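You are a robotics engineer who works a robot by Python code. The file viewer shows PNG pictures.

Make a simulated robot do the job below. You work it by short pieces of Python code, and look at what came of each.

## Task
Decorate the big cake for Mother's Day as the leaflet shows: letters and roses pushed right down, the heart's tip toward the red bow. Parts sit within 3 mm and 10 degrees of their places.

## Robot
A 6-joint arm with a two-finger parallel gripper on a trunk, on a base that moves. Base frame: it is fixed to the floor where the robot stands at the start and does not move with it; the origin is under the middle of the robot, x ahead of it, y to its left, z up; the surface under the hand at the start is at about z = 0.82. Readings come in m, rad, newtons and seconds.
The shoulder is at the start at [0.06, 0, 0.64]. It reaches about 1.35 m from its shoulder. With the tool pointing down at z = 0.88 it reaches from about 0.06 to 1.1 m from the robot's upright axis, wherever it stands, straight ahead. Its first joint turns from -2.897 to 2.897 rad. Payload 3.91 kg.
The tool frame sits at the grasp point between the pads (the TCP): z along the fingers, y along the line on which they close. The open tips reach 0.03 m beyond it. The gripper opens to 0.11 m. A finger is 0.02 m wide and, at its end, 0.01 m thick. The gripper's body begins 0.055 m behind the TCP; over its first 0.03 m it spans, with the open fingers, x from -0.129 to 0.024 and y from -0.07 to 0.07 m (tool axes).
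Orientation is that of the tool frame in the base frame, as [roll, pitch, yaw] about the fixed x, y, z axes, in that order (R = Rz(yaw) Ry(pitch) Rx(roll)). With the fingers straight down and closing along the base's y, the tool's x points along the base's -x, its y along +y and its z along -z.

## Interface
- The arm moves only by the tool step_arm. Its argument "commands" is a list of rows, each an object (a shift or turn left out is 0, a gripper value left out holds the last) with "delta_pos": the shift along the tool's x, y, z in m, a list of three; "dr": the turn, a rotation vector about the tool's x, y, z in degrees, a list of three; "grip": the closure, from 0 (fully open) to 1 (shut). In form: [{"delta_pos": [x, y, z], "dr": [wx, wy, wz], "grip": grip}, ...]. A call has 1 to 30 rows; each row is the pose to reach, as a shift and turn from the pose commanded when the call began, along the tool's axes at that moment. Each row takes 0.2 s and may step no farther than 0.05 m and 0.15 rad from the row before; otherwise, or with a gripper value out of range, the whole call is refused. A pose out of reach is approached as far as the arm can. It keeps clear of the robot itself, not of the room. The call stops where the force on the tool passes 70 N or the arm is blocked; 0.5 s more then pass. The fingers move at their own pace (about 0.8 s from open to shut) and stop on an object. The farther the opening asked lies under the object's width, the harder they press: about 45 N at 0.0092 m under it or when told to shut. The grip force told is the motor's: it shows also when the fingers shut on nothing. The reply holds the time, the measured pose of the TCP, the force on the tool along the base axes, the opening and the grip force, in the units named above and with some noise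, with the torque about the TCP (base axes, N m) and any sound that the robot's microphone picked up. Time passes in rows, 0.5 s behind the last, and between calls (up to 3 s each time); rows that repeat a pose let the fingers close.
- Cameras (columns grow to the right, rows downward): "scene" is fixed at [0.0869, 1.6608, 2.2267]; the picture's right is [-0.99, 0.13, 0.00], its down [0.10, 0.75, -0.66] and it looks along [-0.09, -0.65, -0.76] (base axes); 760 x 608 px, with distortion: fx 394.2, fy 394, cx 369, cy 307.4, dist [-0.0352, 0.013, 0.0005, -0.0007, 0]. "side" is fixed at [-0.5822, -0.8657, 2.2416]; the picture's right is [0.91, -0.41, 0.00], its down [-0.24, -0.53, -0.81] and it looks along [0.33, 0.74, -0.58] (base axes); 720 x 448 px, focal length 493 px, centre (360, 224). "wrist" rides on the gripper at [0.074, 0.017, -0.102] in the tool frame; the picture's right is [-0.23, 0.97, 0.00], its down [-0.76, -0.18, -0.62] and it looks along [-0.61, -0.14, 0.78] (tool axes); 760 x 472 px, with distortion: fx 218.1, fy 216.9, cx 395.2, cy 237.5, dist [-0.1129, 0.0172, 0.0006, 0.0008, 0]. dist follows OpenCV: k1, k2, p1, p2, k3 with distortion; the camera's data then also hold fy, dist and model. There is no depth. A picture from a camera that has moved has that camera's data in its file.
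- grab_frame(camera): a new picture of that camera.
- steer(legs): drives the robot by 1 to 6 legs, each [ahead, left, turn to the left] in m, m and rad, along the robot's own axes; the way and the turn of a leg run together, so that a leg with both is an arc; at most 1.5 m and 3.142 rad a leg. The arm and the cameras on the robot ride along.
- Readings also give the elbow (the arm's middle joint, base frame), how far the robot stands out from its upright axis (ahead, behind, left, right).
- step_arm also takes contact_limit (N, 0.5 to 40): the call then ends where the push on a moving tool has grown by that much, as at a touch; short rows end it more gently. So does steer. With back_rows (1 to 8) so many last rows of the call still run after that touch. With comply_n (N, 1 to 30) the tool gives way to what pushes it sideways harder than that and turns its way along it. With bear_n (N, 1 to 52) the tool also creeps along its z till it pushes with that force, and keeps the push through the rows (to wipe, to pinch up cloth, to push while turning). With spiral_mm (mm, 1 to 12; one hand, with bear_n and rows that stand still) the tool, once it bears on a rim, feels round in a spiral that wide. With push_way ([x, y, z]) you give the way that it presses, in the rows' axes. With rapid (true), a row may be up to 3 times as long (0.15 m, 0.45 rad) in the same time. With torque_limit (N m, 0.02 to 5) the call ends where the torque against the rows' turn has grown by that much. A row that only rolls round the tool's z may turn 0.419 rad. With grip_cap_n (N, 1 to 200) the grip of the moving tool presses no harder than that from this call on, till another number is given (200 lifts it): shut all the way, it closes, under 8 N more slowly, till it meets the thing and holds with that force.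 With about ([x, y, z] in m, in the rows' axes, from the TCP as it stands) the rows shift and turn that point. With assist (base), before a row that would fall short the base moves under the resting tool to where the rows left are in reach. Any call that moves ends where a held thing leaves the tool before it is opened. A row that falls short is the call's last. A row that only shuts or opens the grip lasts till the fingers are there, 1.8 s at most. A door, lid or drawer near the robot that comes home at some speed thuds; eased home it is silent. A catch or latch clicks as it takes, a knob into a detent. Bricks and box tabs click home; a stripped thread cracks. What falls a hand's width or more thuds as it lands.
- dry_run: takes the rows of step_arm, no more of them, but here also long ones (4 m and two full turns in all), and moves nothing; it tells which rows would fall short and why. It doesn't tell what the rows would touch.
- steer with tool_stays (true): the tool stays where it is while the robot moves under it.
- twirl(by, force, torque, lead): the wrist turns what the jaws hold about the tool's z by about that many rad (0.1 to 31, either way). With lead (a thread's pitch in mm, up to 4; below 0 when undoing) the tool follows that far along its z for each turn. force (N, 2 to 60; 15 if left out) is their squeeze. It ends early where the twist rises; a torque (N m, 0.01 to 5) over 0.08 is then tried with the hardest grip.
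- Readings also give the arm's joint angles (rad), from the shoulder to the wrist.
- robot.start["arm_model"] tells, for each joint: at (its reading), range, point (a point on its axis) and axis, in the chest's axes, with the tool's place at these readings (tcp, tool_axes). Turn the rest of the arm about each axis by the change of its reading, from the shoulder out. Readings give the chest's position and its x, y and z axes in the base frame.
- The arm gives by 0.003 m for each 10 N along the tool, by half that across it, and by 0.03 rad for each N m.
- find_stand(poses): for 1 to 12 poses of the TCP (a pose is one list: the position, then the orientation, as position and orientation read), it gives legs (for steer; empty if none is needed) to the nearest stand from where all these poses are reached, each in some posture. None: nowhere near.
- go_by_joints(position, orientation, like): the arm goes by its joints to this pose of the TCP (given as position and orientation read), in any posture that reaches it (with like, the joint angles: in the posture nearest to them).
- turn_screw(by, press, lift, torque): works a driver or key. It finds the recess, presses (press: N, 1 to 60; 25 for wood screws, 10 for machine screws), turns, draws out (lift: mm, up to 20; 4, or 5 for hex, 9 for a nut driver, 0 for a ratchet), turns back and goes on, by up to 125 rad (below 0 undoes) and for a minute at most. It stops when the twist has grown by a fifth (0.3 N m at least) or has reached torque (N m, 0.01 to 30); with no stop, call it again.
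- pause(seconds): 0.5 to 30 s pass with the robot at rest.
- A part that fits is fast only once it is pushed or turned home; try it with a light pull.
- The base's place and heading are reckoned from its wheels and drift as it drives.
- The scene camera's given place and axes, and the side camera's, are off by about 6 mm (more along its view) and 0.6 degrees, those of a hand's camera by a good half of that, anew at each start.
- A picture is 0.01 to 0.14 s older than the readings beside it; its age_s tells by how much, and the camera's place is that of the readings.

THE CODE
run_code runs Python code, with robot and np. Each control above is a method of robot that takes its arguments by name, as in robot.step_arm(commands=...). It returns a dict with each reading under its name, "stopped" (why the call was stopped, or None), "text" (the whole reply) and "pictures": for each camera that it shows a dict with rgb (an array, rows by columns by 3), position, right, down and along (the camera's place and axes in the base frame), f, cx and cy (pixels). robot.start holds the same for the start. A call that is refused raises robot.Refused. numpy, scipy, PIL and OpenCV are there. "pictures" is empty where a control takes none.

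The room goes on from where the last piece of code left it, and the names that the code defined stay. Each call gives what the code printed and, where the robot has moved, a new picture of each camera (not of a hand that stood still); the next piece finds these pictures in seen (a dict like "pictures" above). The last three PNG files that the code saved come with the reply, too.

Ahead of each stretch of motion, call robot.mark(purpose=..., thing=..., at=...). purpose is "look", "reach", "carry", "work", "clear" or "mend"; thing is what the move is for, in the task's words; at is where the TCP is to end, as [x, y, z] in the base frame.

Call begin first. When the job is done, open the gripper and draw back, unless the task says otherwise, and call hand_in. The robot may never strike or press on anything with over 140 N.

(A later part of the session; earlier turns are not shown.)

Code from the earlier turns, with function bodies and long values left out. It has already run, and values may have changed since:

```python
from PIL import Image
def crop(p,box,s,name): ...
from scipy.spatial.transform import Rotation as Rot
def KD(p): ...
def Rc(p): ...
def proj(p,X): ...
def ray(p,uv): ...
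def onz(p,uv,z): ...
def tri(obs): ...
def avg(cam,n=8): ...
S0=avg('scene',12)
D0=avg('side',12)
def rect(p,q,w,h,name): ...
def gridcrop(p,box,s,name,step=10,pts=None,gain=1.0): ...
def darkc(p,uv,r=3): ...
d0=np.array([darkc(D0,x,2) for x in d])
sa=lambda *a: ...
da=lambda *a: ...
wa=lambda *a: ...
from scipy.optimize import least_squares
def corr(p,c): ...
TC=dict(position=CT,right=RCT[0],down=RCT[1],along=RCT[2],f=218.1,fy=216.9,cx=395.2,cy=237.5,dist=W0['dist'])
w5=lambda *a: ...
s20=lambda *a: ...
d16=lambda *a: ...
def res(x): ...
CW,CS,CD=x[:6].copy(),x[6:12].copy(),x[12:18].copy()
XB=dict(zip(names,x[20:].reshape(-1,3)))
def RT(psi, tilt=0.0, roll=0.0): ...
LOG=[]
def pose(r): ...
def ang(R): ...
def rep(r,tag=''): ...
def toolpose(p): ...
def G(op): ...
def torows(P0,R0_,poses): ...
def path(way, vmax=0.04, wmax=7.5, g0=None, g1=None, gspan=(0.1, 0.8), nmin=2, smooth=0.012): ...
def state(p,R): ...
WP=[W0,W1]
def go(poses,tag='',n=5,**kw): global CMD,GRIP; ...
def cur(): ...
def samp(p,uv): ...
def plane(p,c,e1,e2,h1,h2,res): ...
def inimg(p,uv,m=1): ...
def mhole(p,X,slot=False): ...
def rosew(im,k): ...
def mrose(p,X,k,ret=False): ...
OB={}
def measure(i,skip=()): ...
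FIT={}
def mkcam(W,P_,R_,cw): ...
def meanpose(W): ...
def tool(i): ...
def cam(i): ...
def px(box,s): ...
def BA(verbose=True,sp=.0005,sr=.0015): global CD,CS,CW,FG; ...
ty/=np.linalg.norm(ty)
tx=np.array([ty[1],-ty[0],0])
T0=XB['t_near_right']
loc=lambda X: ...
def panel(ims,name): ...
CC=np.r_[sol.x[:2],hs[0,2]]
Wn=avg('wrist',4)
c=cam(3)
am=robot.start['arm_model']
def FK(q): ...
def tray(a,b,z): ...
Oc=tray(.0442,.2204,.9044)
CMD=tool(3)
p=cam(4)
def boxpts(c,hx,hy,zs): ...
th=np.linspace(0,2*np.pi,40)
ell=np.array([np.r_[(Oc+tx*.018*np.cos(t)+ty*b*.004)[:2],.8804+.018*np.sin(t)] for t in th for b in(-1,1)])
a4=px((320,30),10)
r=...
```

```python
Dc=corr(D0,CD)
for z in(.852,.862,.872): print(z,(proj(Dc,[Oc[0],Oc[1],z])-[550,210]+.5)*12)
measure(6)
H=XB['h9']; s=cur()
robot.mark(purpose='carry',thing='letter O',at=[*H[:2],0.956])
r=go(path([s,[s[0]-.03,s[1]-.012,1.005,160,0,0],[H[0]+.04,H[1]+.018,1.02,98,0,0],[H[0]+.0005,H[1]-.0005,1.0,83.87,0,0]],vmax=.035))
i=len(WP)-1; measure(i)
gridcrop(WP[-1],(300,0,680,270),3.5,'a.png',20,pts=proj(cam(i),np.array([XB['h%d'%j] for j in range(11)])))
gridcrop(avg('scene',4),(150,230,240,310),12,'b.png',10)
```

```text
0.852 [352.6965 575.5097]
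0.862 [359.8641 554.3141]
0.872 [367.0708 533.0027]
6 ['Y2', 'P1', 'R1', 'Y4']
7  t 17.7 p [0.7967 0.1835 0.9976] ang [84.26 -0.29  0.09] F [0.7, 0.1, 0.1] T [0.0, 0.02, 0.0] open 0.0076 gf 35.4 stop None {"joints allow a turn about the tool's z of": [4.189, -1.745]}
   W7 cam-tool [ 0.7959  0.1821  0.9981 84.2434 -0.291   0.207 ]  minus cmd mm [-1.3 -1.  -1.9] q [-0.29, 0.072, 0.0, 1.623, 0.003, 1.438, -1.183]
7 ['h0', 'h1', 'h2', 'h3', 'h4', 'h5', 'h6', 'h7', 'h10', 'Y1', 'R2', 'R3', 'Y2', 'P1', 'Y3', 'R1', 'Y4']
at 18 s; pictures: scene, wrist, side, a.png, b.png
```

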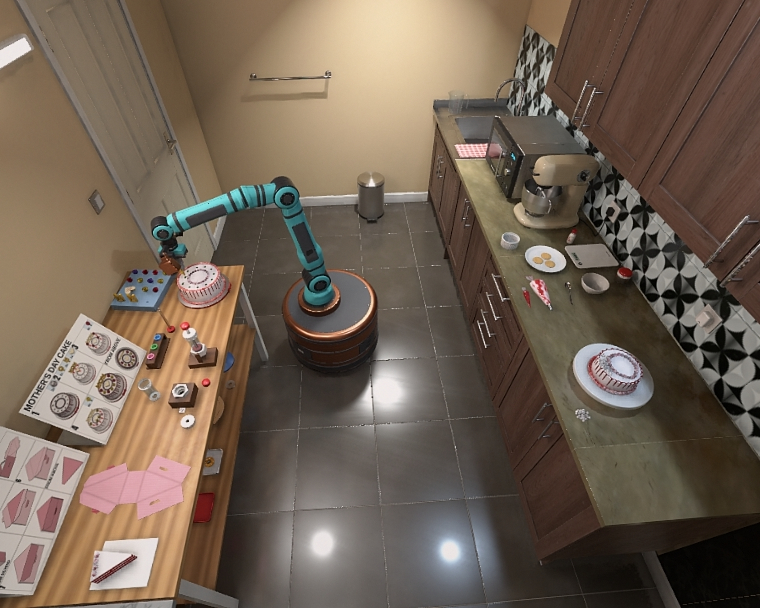

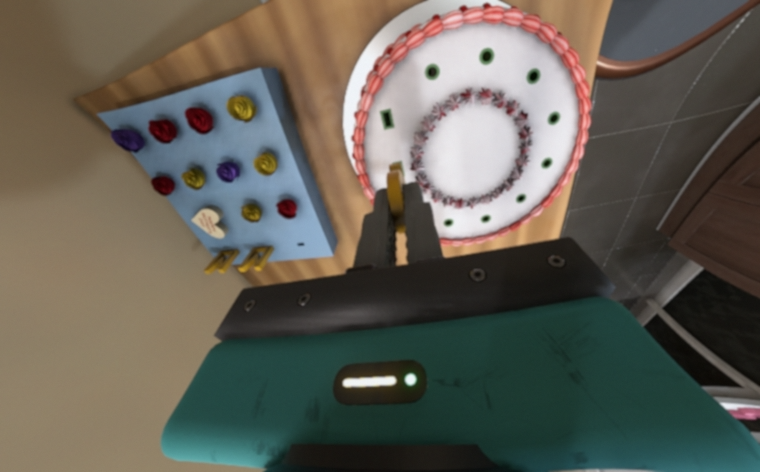

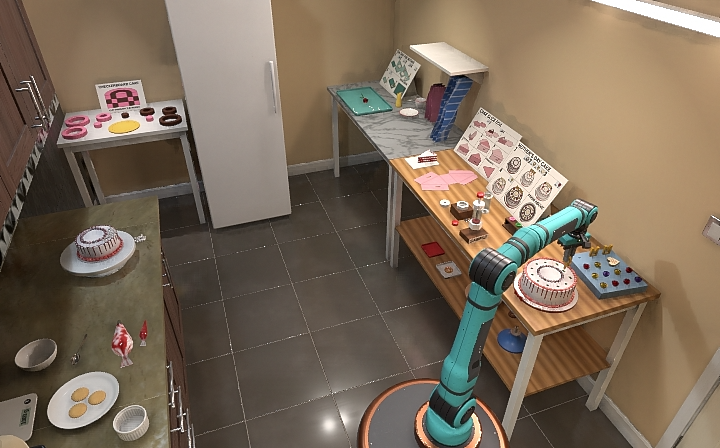

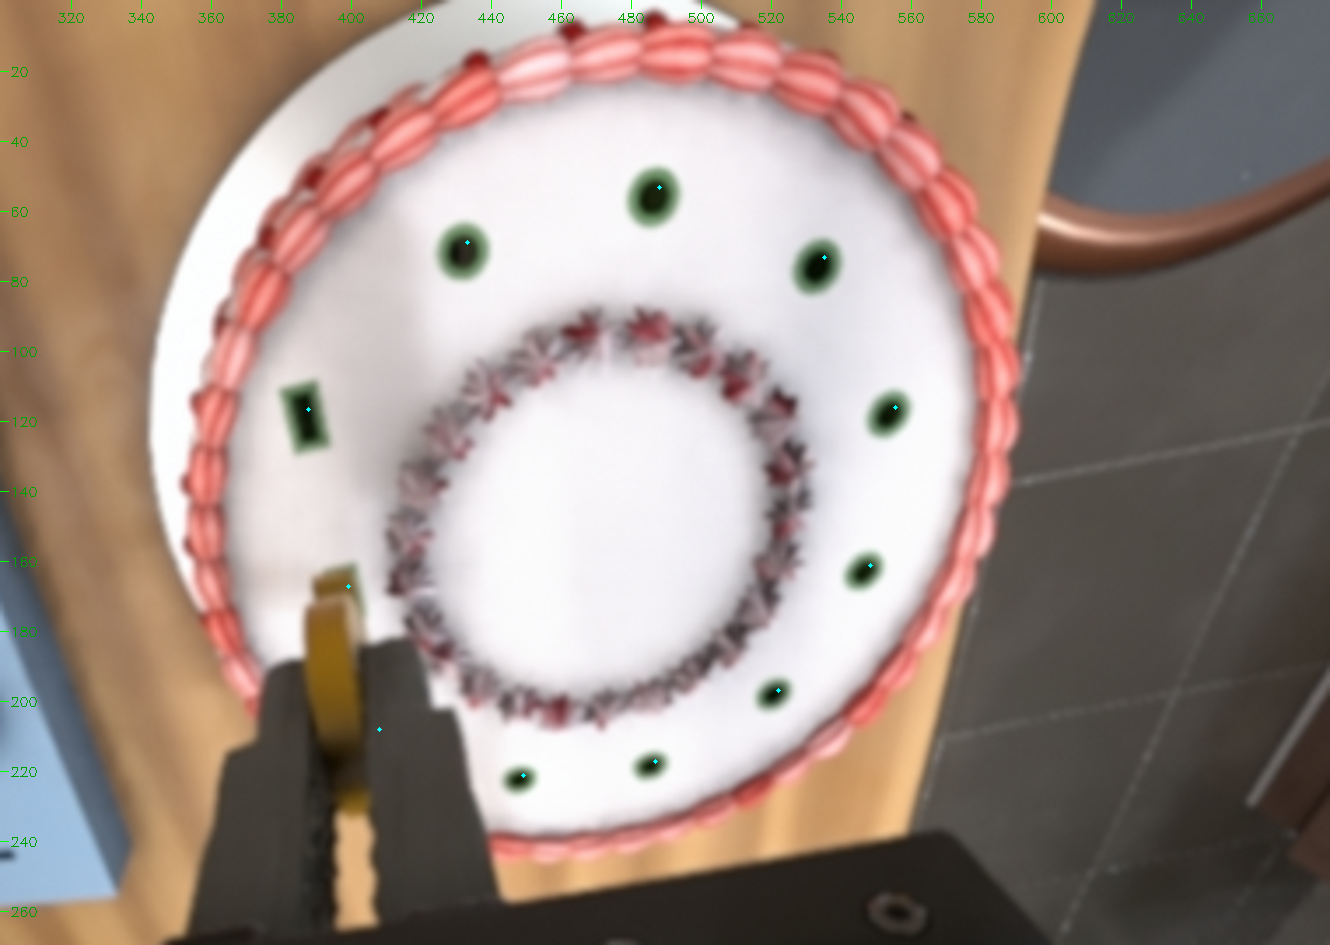

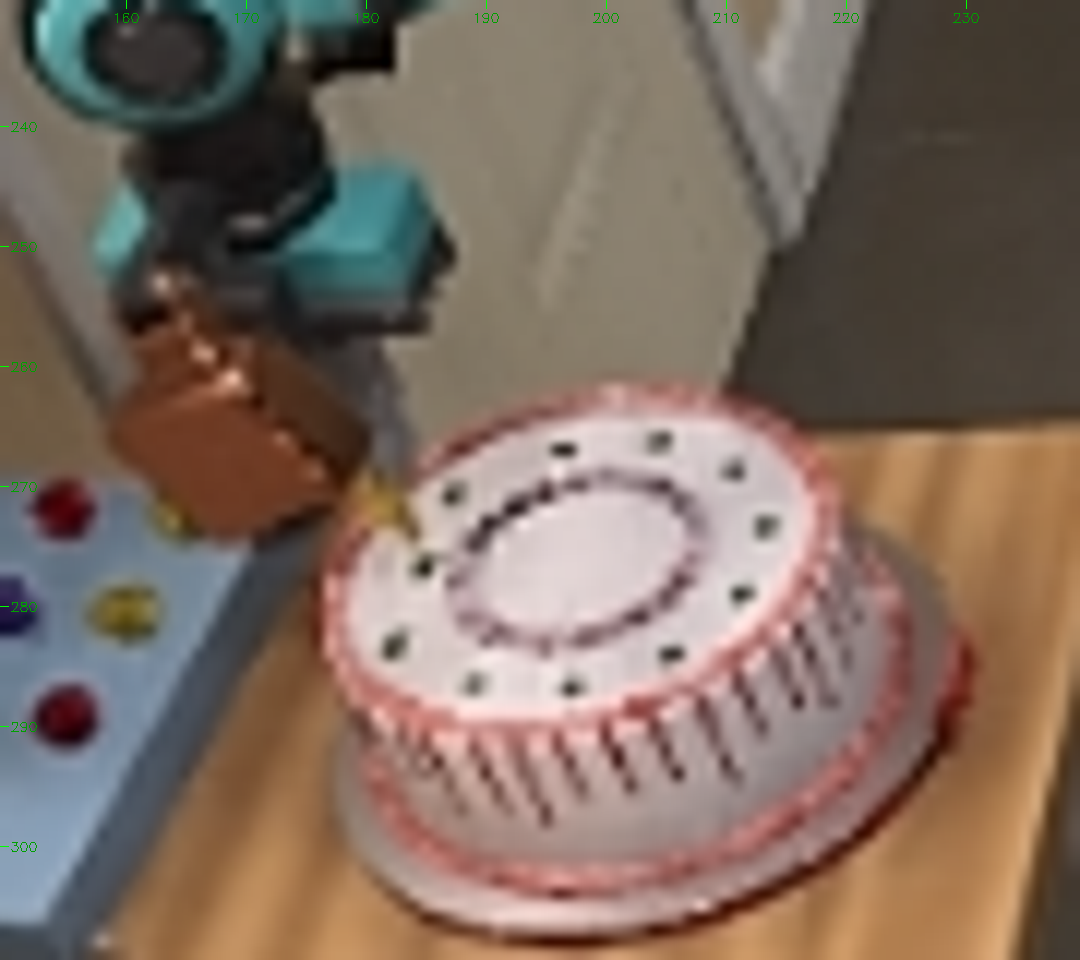

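```python
BA()
# in-hand place of the O, from frame 4 (before closing)
def intool(i,X):
    P_,R_=tool(i); return (np.array(X)-P_)@R_
ty=XB['t_near_left']-XB['t_near_right']; ty[2]=0; ty/=np.linalg.norm(ty); tx=np.array([ty[1],-ty[0],0]); T0=XB['t_near_right']
m1=(XB['M1a']+XB['M1b'])/2
print('O top in tool',intool(4,m1-.064*tx),'slot in tool',intool(7,XB['h9']))
gridcrop(WP[7],(370,150,430,200),16,'a.png',5,gain=1.0)
gridcrop(avg('side',4),(530,230,600,300),14,'b.png',10)
```

```text
frame 0 [ 1.5 -1.3  0.2] [ 0.   -0.04 -0.04] [ 0.702   0.0316  1.1896 -0.1292  0.0163  0.0204]
frame 1 [ 0.   0.8 -0.7] [ 0.04 -0.   -0.01] [ 0.821   0.0324  1.1895 -0.1169  0.157   0.0286]
frame 2 [ 0.  -0.3  0.1] [-0.01 -0.01 -0.  ] [ 0.8677  0.1882  1.0613 84.2636  0.2543 -0.1123]
frame 3 [-0.1  0.5 -0.3] [ 0.04  0.   -0.03] [  0.981    0.2719   0.9658 168.4407  -0.3056  -0.2263]
frame 4 [ 0.2  0.2 -0. ] [ 0.   -0.    0.02] [  0.9807   0.2681   0.9043 168.9552   0.2498   0.2398]
frame 6 [ 0.5 -0.3  0.1] [-0.02 -0.02  0.03] [  0.9805   0.2686   0.9437 169.006    0.1112  -0.0454]
frame 7 [-0.9 -0.9  0.5] [-0.05 -0.01 -0.  ] [ 0.7954  0.1819  0.9984 84.2481 -0.239   0.1603]
M1a [1.0299 0.2578 0.8988] [0.4 0.4 1.3]
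M1b [1.0574 0.2522 0.8988] [0.4 0.4 1.3]
M2a [1.0934 0.2457 0.8988] [1.1 0.9 1.4]
M2b [1.1199 0.2401 0.8988] [1.4 1.1 1.4]
P1 [0.9917 0.1335 0.8657] [0.4 0.4 1.1]
P2 [1.0852 0.0535 0.8657] [0.8 0.6 1.2]
R1 [0.9522 0.2023 0.8656] [0.4 0.4 1.2]
R2 [0.9813 0.0745 0.8655] [0.5 0.5 1.2]
R3 [1.0326 0.0642 0.8654] [0.7 0.5 1.2]
R4 [1.0978 0.1111 0.8656] [0.8 0.6 1.2]
Y1 [0.9285 0.0852 0.8656] [0.5 0.4 1.2]
Y2 [0.9408 0.1435 0.8657] [0.4 0.4 1.2]
Y3 [1.0442 0.1224 0.8656] [0.7 0.5 1.2]
Y4 [1.0037 0.1908 0.8658] [0.4 0.4 1.2]
h0 [0.7655 0.2559 0.9101] [0.4 0.5 1.2]
h1 [0.727  0.2631 0.9102] [0.4 0.5 1.2]
h10 [0.7923 0.1416 0.9102] [0.3 0.4 1.2]
h2 [0.6905 0.249  0.9101] [0.5 0.6 1.2]
h3 [0.6666 0.218  0.9102] [0.5 0.6 1.2]
h4 [0.6624 0.1791 0.9102] [0.5 0.6 1.2]
h5 [0.679  0.1438 0.9102] [0.5 0.5 1.2]
h6 [0.7117 0.1223 0.9102] [0.4 0.5 1.2]
h7 [0.7508 0.121  0.9102] [0.4 0.4 1.2]
h8 [0.8016 0.2269 0.9101] [0.3 0.4 1.2]
h9 [0.7969 0.1842 0.9102] [0.3 0.4 1.2]
hnotch [1.0721 0.1859 0.8693] [ 9.3  3.  12. ]
htip [1.1086 0.1674 0.8638] [7.4 1.7 8.5]
t_far_right [1.107  0.0179 0.8526] [1.  0.7 1.3]
t_near_left [0.944  0.3063 0.8526] [0.5 0.5 1.2]
t_near_right [0.8947 0.0607 0.8526] [0.5 0.5 1.2]
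tf [ 1.1631 -0.0133  0.8153] [2.4 1.2 2.7]
cost 53.427902238093665 426 CW [-0.0017  0.0028  0.0057 -0.0041 -0.0056 -0.0061] [0.0003 0.0007 0.0009 0.0013 0.0015 0.0016] fing [0.0095 0.0298] campos [ 0.0684  0.0139 -0.0995]
O top in tool [0.0003 0.0005 0.0055] slot in tool [-0.002  -0.001   0.0882]
at 18 s; pictures: a.png, b.png
```

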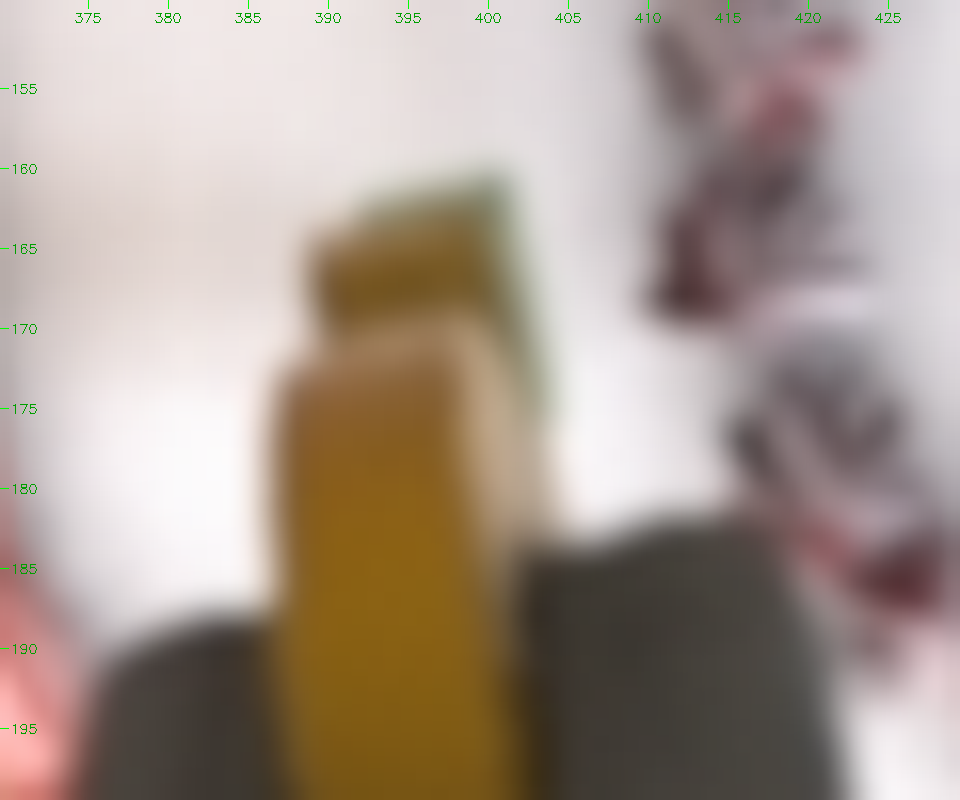

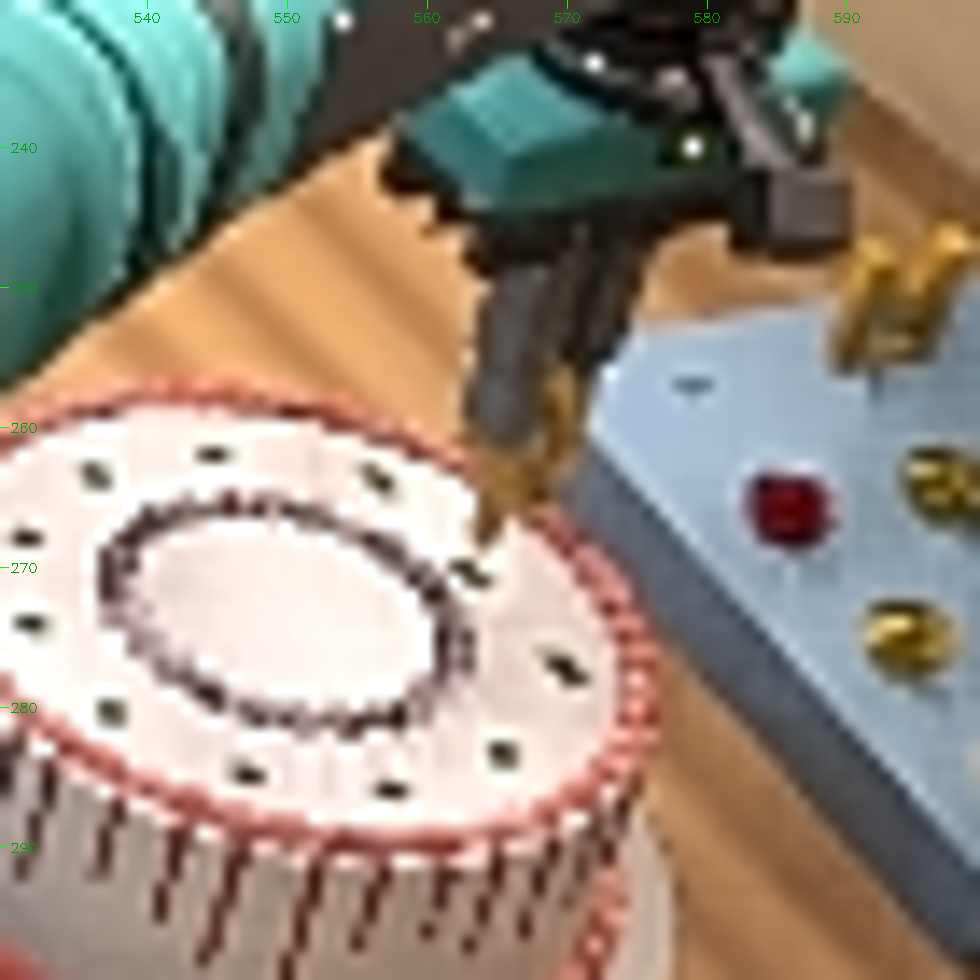

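```python
def locate(i,verbose=True,sp=.0008,sr=.002):
    i=i%len(WP); mp=meanpose(WP[i]); ks=[n for (a,n) in OB if a==i]
    if not ks: print('no features'); return mp
    X=np.array([XB[n] for n in ks]); uv=np.array([OB[i,n][0] for n in ks]); sg=np.array([OB[i,n][1] for n in ks]); t=corr(TC,CW)
    def res(d):
        P_=mp[0]+d[:3]; R_=Rot.from_rotvec(d[3:]).as_matrix()@mp[1]
        return np.r_[d/np.r_[[sp]*3,[sr]*3],((proj(t,(X-P_)@R_)-uv)/sg[:,None]).ravel()]
    sol=least_squares(res,np.zeros(6),x_scale=.001,loss='soft_l1',f_scale=2); d=sol.x
    FIT[i]=(mp[0]+d[:3],Rot.from_rotvec(d[3:]).as_matrix()@mp[1])
    if verbose: print('   fit',i,np.round(d[:3]*1e3,1),'cost %.1f/%d'%(sol.cost,len(sol.fun)),state(*FIT[i]),'minus cmd',np.round((FIT[i][0]-WP[i]['cmd'][0])*1e3,1))
    return FIT[i]
GONE=set()
def fix():
    i=len(WP)-1; measure(i,skip=GONE); return locate(i)
H=XB['h9']; CMD=tool(7); s=cur()
r=go(path([s,[H[0],H[1],.991,83.87,0,0],[H[0],H[1],.975,83.87,0,0]],vmax=.005,smooth=.002),contact_limit=6)
GONE.add('h9'); fix(); print(intool(-1,H))
```

```text
8  t 19.8 p [0.7982 0.1849 0.9771] ang [83.8  -0.17  0.15] F [0.2, -0.1, 0.5] T [0.0, 0.01, 0.0] open 0.0076 gf 35.9 stop None {"joints allow a turn about the tool's z of": [4.189, -1.745]}
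   W8 cam-tool [ 0.7959  0.1842  0.9759 83.7246 -0.1799  0.1544]  minus cmd mm [-1.1  0.   0.9] q [-0.291, 0.079, 0.0, 1.656, 0.002, 1.401, -1.173]
8 ['h0', 'h1', 'h2', 'h3', 'h4', 'h5', 'h6', 'h7', 'h10', 'Y1', 'R2', 'R3', 'Y2', 'P1', 'Y3', 'R1', 'Y4']
   fit 8 [-0.2 -1.3 -0.1] cost 4.9/40 [ 0.7968  0.1833  0.9764 83.7846 -0.1741  0.1158] minus cmd [-0.1 -0.9  1.4]
[-0.0007  0.0001  0.0663]
at 20 s; pictures: scene, wrist, side
```

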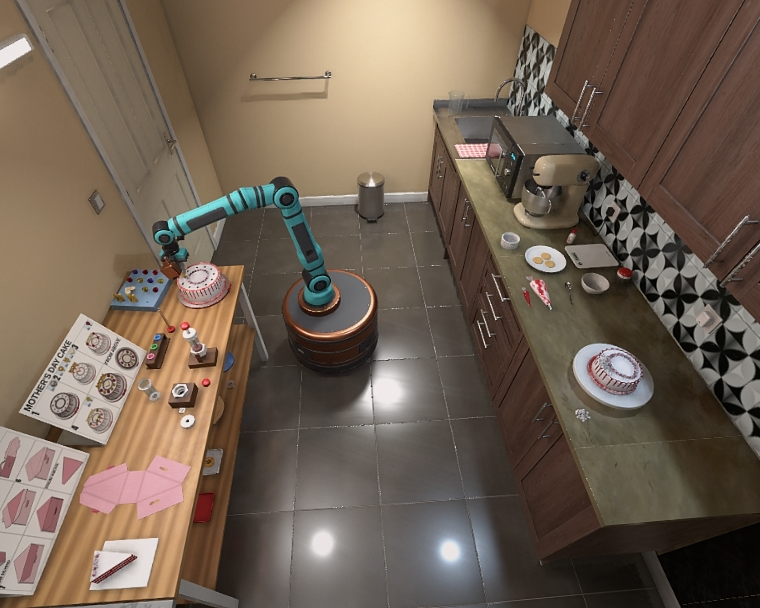

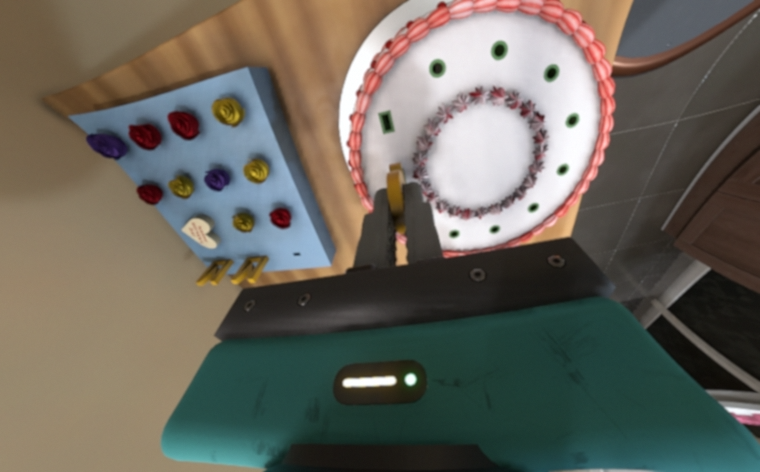

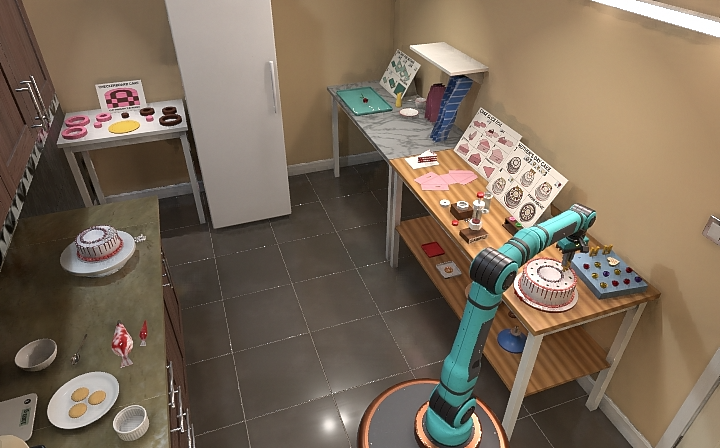

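```python
def line(a,b,step,g=None):
    a=np.array(a,float); b=np.array(b,float); n=max(1,int(np.ceil(np.linalg.norm(b[:3]-a[:3])/step-1e-6)))
    return [((a+(b-a)*k/n)[:3],RT(*(a+(b-a)*k/n)[3:]),g) for k in range(1,n+1)]
s=cur(); e=s.copy(); e[1]+=.0007; e[2]=.963; f=e.copy(); f[2]=.949
robot.mark(purpose='work',thing='letter O',at=[*H[:2],0.955])
r=go(line(s,e,.004)+line(e,f,.002),contact_limit=10)
fix(); print(intool(-1,H))
gridcrop(WP[-1],(350,140,450,240),10,'a.png',10,gain=1.0)
gridcrop(avg('side',4),(530,230,600,300),14,'b.png',10)
```

```text
9  t 22.5 p [0.7972 0.1839 0.9546] ang [83.86 -0.06  0.21] F [-0.2, -0.9, 10.4] T [0.02, -0.07, -0.02] open 0.0075 gf 36.7 stop None {"joints allow a turn about the tool's z of": [4.189, -1.745]}
   W9 cam-tool [ 0.7955  0.1841  0.9546 83.8433 -0.0546  0.2836]  minus cmd mm [-1.4 -0.7  5.6] q [-0.293, 0.082, 0.0, 1.693, -0.002, 1.36, -1.169]
9 ['h0', 'h2', 'h3', 'h4', 'h5', 'h6', 'h7', 'h10', 'Y1', 'R2', 'R3', 'Y2', 'P1', 'Y3', 'R1', 'Y4']
   fit 9 [ 0.5 -0.5  3.3] cost 32.2/38 [ 0.7968  0.1835  0.958  83.7494 -0.0495 -0.3991] minus cmd [-0.1 -1.3  9. ]
[-0.0006 -0.0003  0.0478]
at 23 s; pictures: scene, wrist, side, a.png, b.png
```

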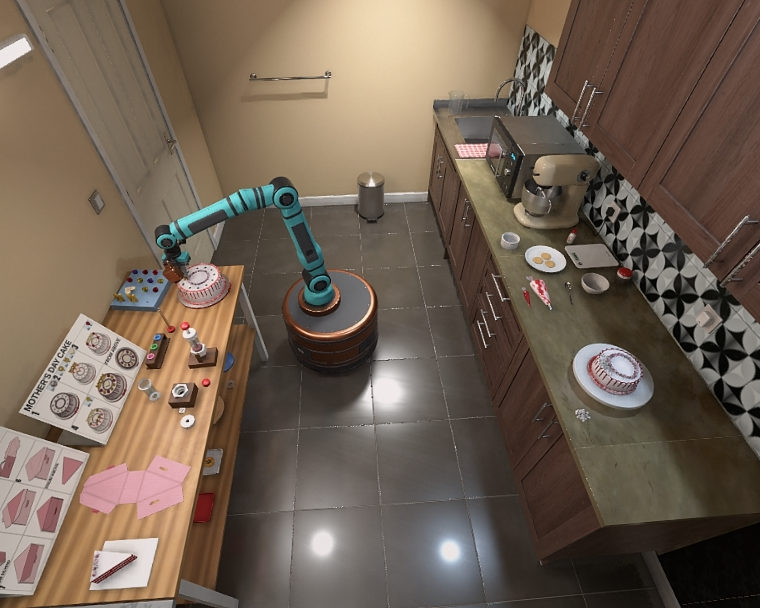

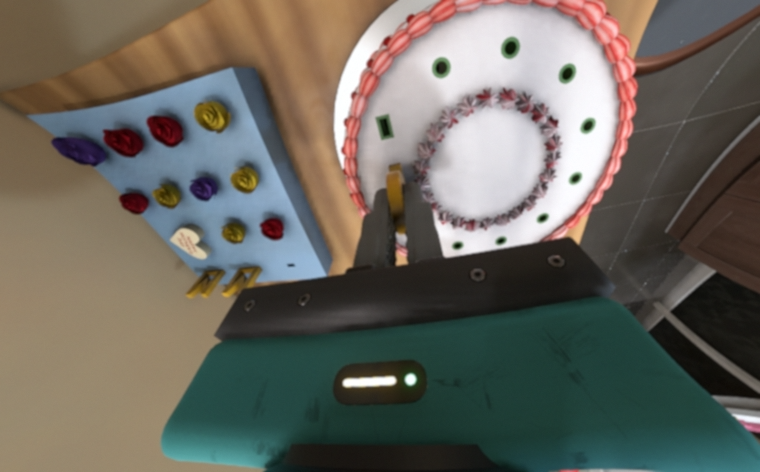

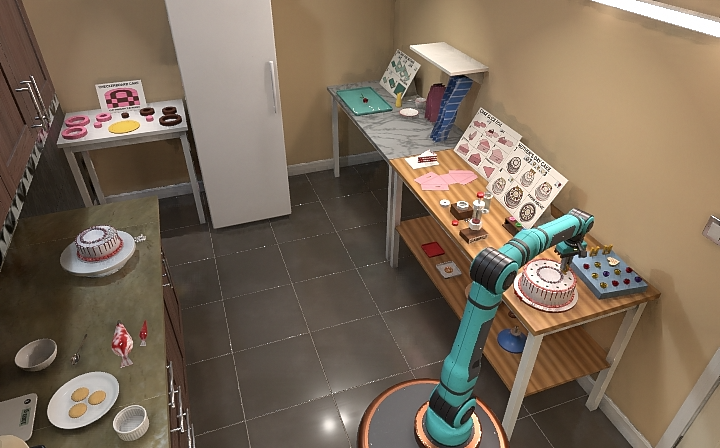

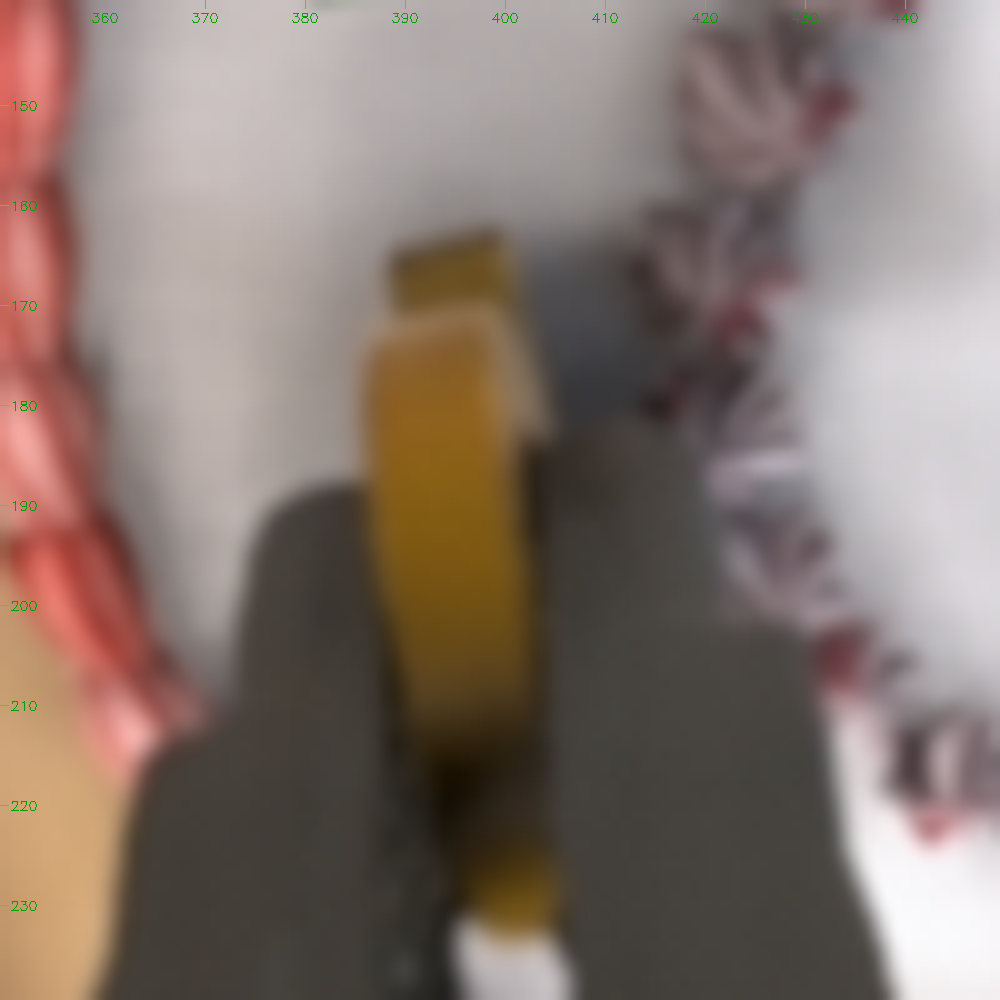

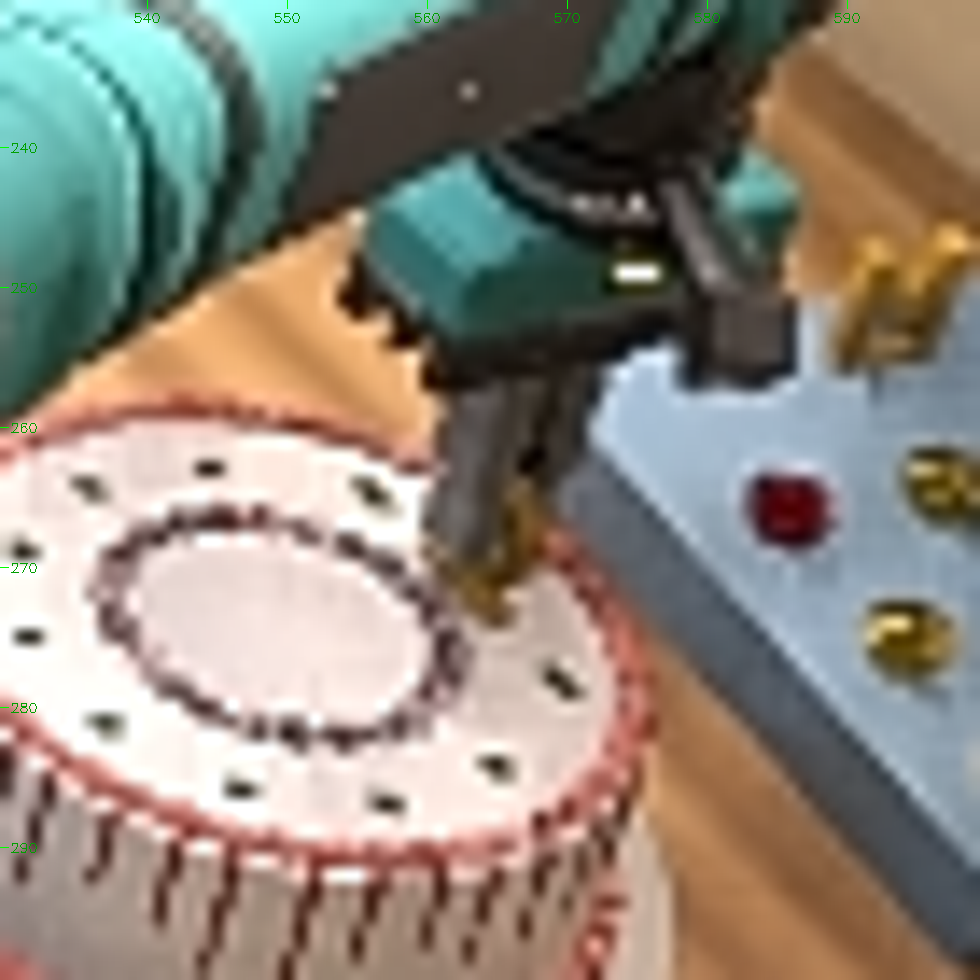

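```python
def cakefit(i,verbose=True):
    # pose of the tool against the holes alone, and against the roses alone
    i=i%len(WP); mp=meanpose(WP[i]); t=corr(TC,CW)
    ks=[n for (a,n) in OB if a==i]; ish=np.array([n[0]=='h' for n in ks])
    X=np.array([XB[n] for n in ks]); uv=np.array([OB[i,n][0] for n in ks]); sg=np.array([OB[i,n][1] for n in ks])
    cc=np.r_[CC[:2],XB['h0'][2]]
    def res(d):
        P_=mp[0]+d[:3]; R_=Rot.from_rotvec(d[3:6]).as_matrix()@mp[1]
        Y=X.copy(); Y[ish]=(X[ish]-cc)@Rot.from_rotvec(d[9:12]).as_matrix().T+cc+d[6:9]
        return np.r_[d/np.r_[[.0006]*3,[.0015]*3,[.01]*3,[.05]*3],((proj(t,(Y-P_)@R_)-uv)/sg[:,None]).ravel()]
    sol=least_squares(res,np.zeros(12),x_scale=.001,loss='soft_l1',f_scale=2); d=sol.x
    print('frame',i,'tool',np.round(d[:3]*1e3,1),'cake shift mm',np.round(d[6:9]*1e3,1),'turn deg',np.round(np.degrees(d[9:]),2),'cost %.1f'%sol.cost)
    return d
for i in(2,7,8,9): cakefit(i)
print(LOG[-1]['text'])
D9=avg('side',8); S9=avg('scene',8)
def two(a,b,box,s,name):
    ims=[np.array(Image.fromarray(np.clip(p['rgb'],0,255).astype(np.uint8)).crop(box).resize((int((box[2]-box[0])*s),int((box[3]-box[1])*s)),Image.BICUBIC)) for p in(a,b)]
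    Image.fromarray(np.concatenate(ims,1)).save(name)
two(D0,D9,(510,250,585,318),10,'a.png'); two(S0,S9,(170,255,237,315),11,'b.png')
two(WP[8],WP[9],(320,0,520,200),3.8,'c.png')
print([np.round(darkc(D9,d0[j]+[-.3,.9],2)-d0[j],2) for j in range(8)], proj(Dc,XB['h4']-[0,0,.005])-proj(Dc,XB['h4']))
```

```text
frame 2 tool [-0.  -0.3  0.1] cake shift mm [-0.1 -0.  -0. ] turn deg [-0.09  0.02  0.  ] cost 4.5
frame 7 tool [-0.6 -0.8  0.2] cake shift mm [ 0.3  0.2 -0.2] turn deg [-0.06 -0.04 -0.03] cost 4.4
frame 8 tool [-0.3 -1.  -0.1] cake shift mm [-0.   0.3  0. ] turn deg [-0.13 -0.09 -0.03] cost 4.8
frame 9 tool [-0.1 -0.6  0.2] cake shift mm [-0.2 -0.1 -4.5] turn deg [-0.08 -0.08  0.08] cost 4.2
clock: 22.5
position: [0.7972, 0.1839, 0.9546]
orientation: [-3.138, 0.001, -1.678]
force: [-0.2, -0.9, 10.4]
torque: [0.02, -0.07, -0.02]
opening: 0.0075
grip_force: 36.7
joint angles: [-0.293, 0.082, 0.0, 1.693, -0.002, 1.36, -1.169]
elbow: [0.2729, 0.0253, 1.2256]
joints allow a turn about the tool's z of: [4.189, -1.745]
robot x, y, heading: [0.1204, -0.0022, -0.005]
stands out: [0.734, 0.305, 0.323, 0.305]
chest position: [0.1821, -0.0006, 0.6391]
chest axes: [[1.0, -0.001, -0.0022], [0.001, 1.0, -0.0004], [0.0022, 0.0004, 1.0]]
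[array([-0.16,  1.  ]), array([-0.41,  0.84]), array([-0.3 ,  0.85]), array([-0.06,  1.  ]), array([-0.33,  0.87]), array([-0.7 ,  0.94]), array([-0.38,  0.89]), array([-0.36,  0.93])] [-0.2667  0.9377]
at 23 s; pictures: a.png, b.png, c.png
```

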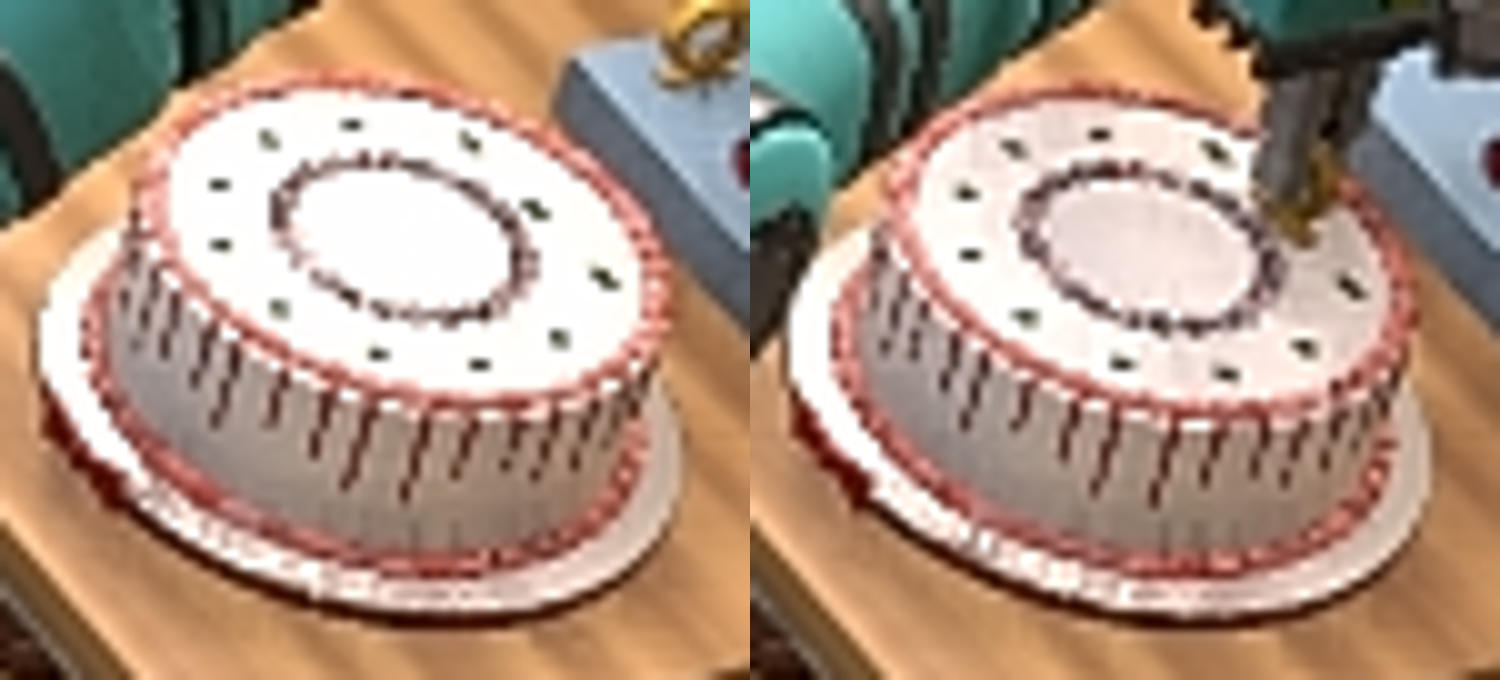

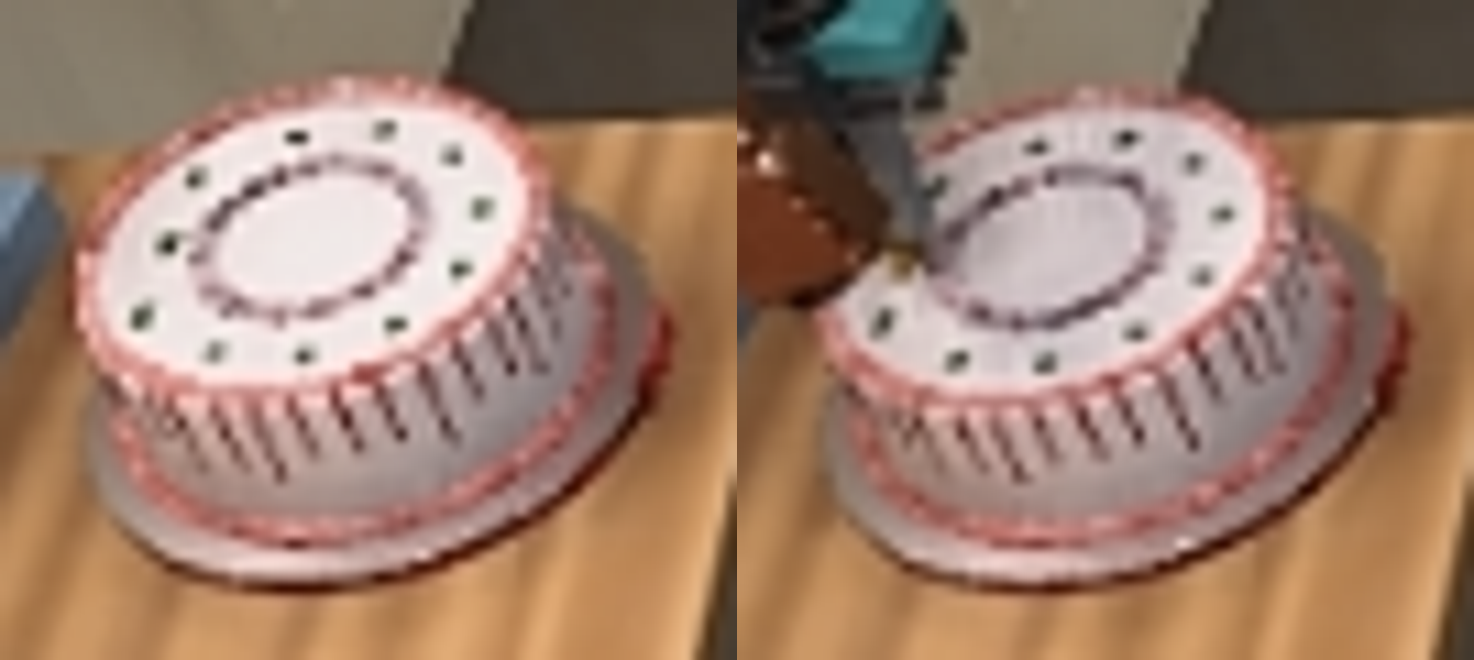

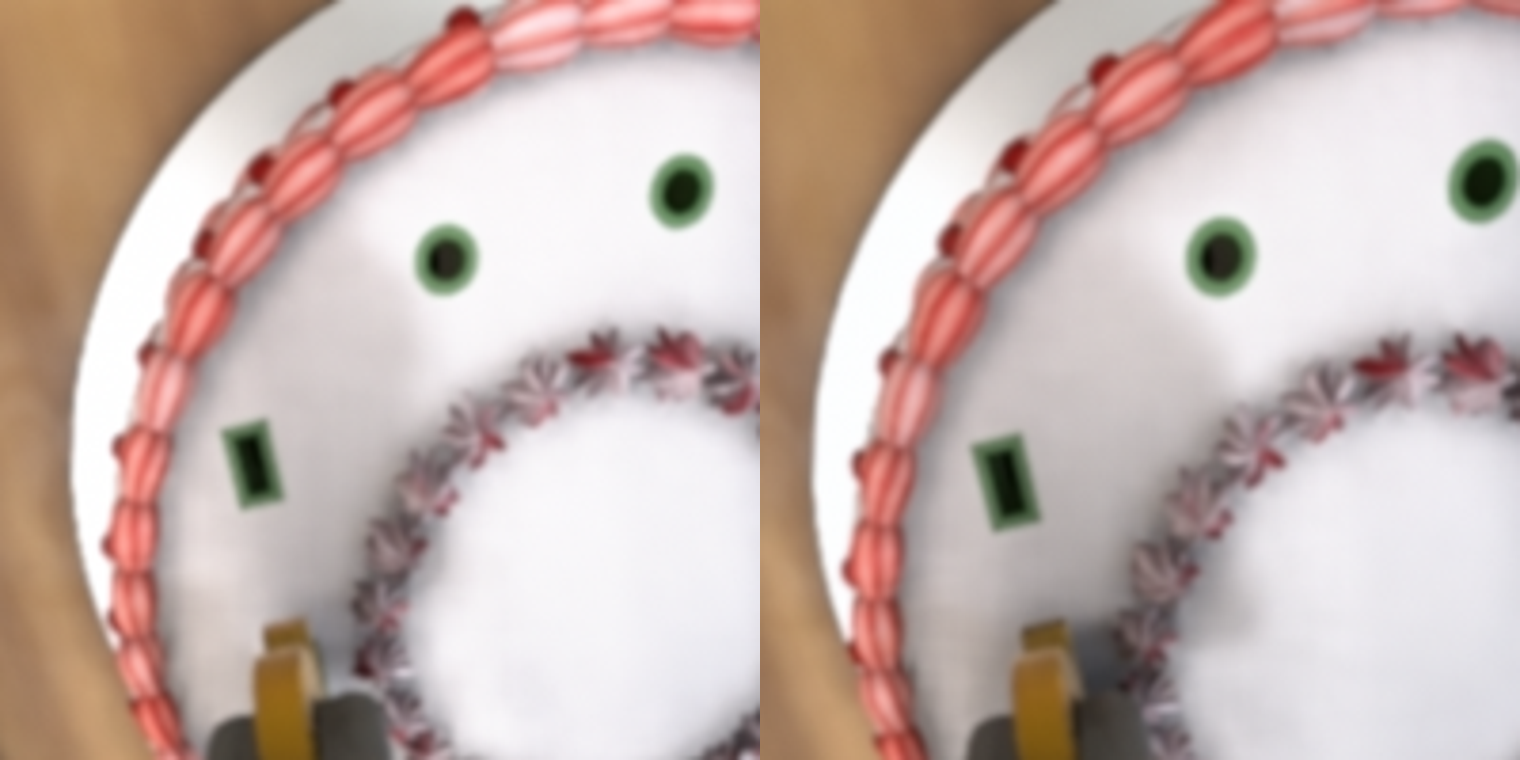

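```python
d=cakefit(9); mp=meanpose(WP[9]); FIT[9]=(mp[0]+d[:3],Rot.from_rotvec(d[3:6]).as_matrix()@mp[1])
p=cam(4)
for z in(.8526,.8545,.8565,.8585,.8605): print(z,loc(onz(p,a4(560,212),z)),loc(onz(p,a4(718,880),z)))
print(loc(m1))
cM=m1.copy(); cM[2]=.8726; cM=cM-ty*.004+tx*.03
ims=[]
for p in [cam(9),cam(8),cam(7)]:
    im=plane(p,cM,tx,[0,0,-1],.1,.04,.0002)[0]*1.3
    im[::50,:,:]=im[::50]*.5; im[:,::50]*=.5; ims.append(im)
panel(ims,'a.png')
m2=m1+tx*.064
gridcrop(WP[9],(175,245,305,310),11,'b.png',10,gain=1.3,pts=proj(cam(9),np.r_[boxpts(m1,.018,.004,[.8526,.8586,.8988]),boxpts(m2,.018,.004,[.8526,.8586,.8988])]))
pts=np.array([np.r_[(XB['h9']+np.array([np.cos(np.radians(83.87)),np.sin(np.radians(83.87)),0])*a*.018+np.array([-1,.1,0])*.004)[:2],z] for a in(-1,1) for z in(.9057,.9097,.9137)])
gridcrop(D9,(550,255,580,285),30,'c.png',5,pts=proj(corr(D0,CD),pts))
```

```text
frame 9 tool [-0.1 -0.6  0.2] cake shift mm [-0.2 -0.1 -4.5] turn deg [-0.08 -0.08  0.08] cost 4.2
0.8526 [127.  216.1   0. ] [ 89.9 215.7   0. ]
0.8545 [126.8 216.    1.9] [ 90.2 215.6   1.9]
0.8565 [126.6 215.8   3.9] [ 90.5 215.4   3.9]
0.8585 [126.4 215.7   5.9] [ 90.8 215.3   5.9]
0.8605 [126.2 215.6   7.9] [ 91.1 215.2   7.9]
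[107.8 219.8  46.2]
at 23 s; pictures: a.png, b.png, c.png
```

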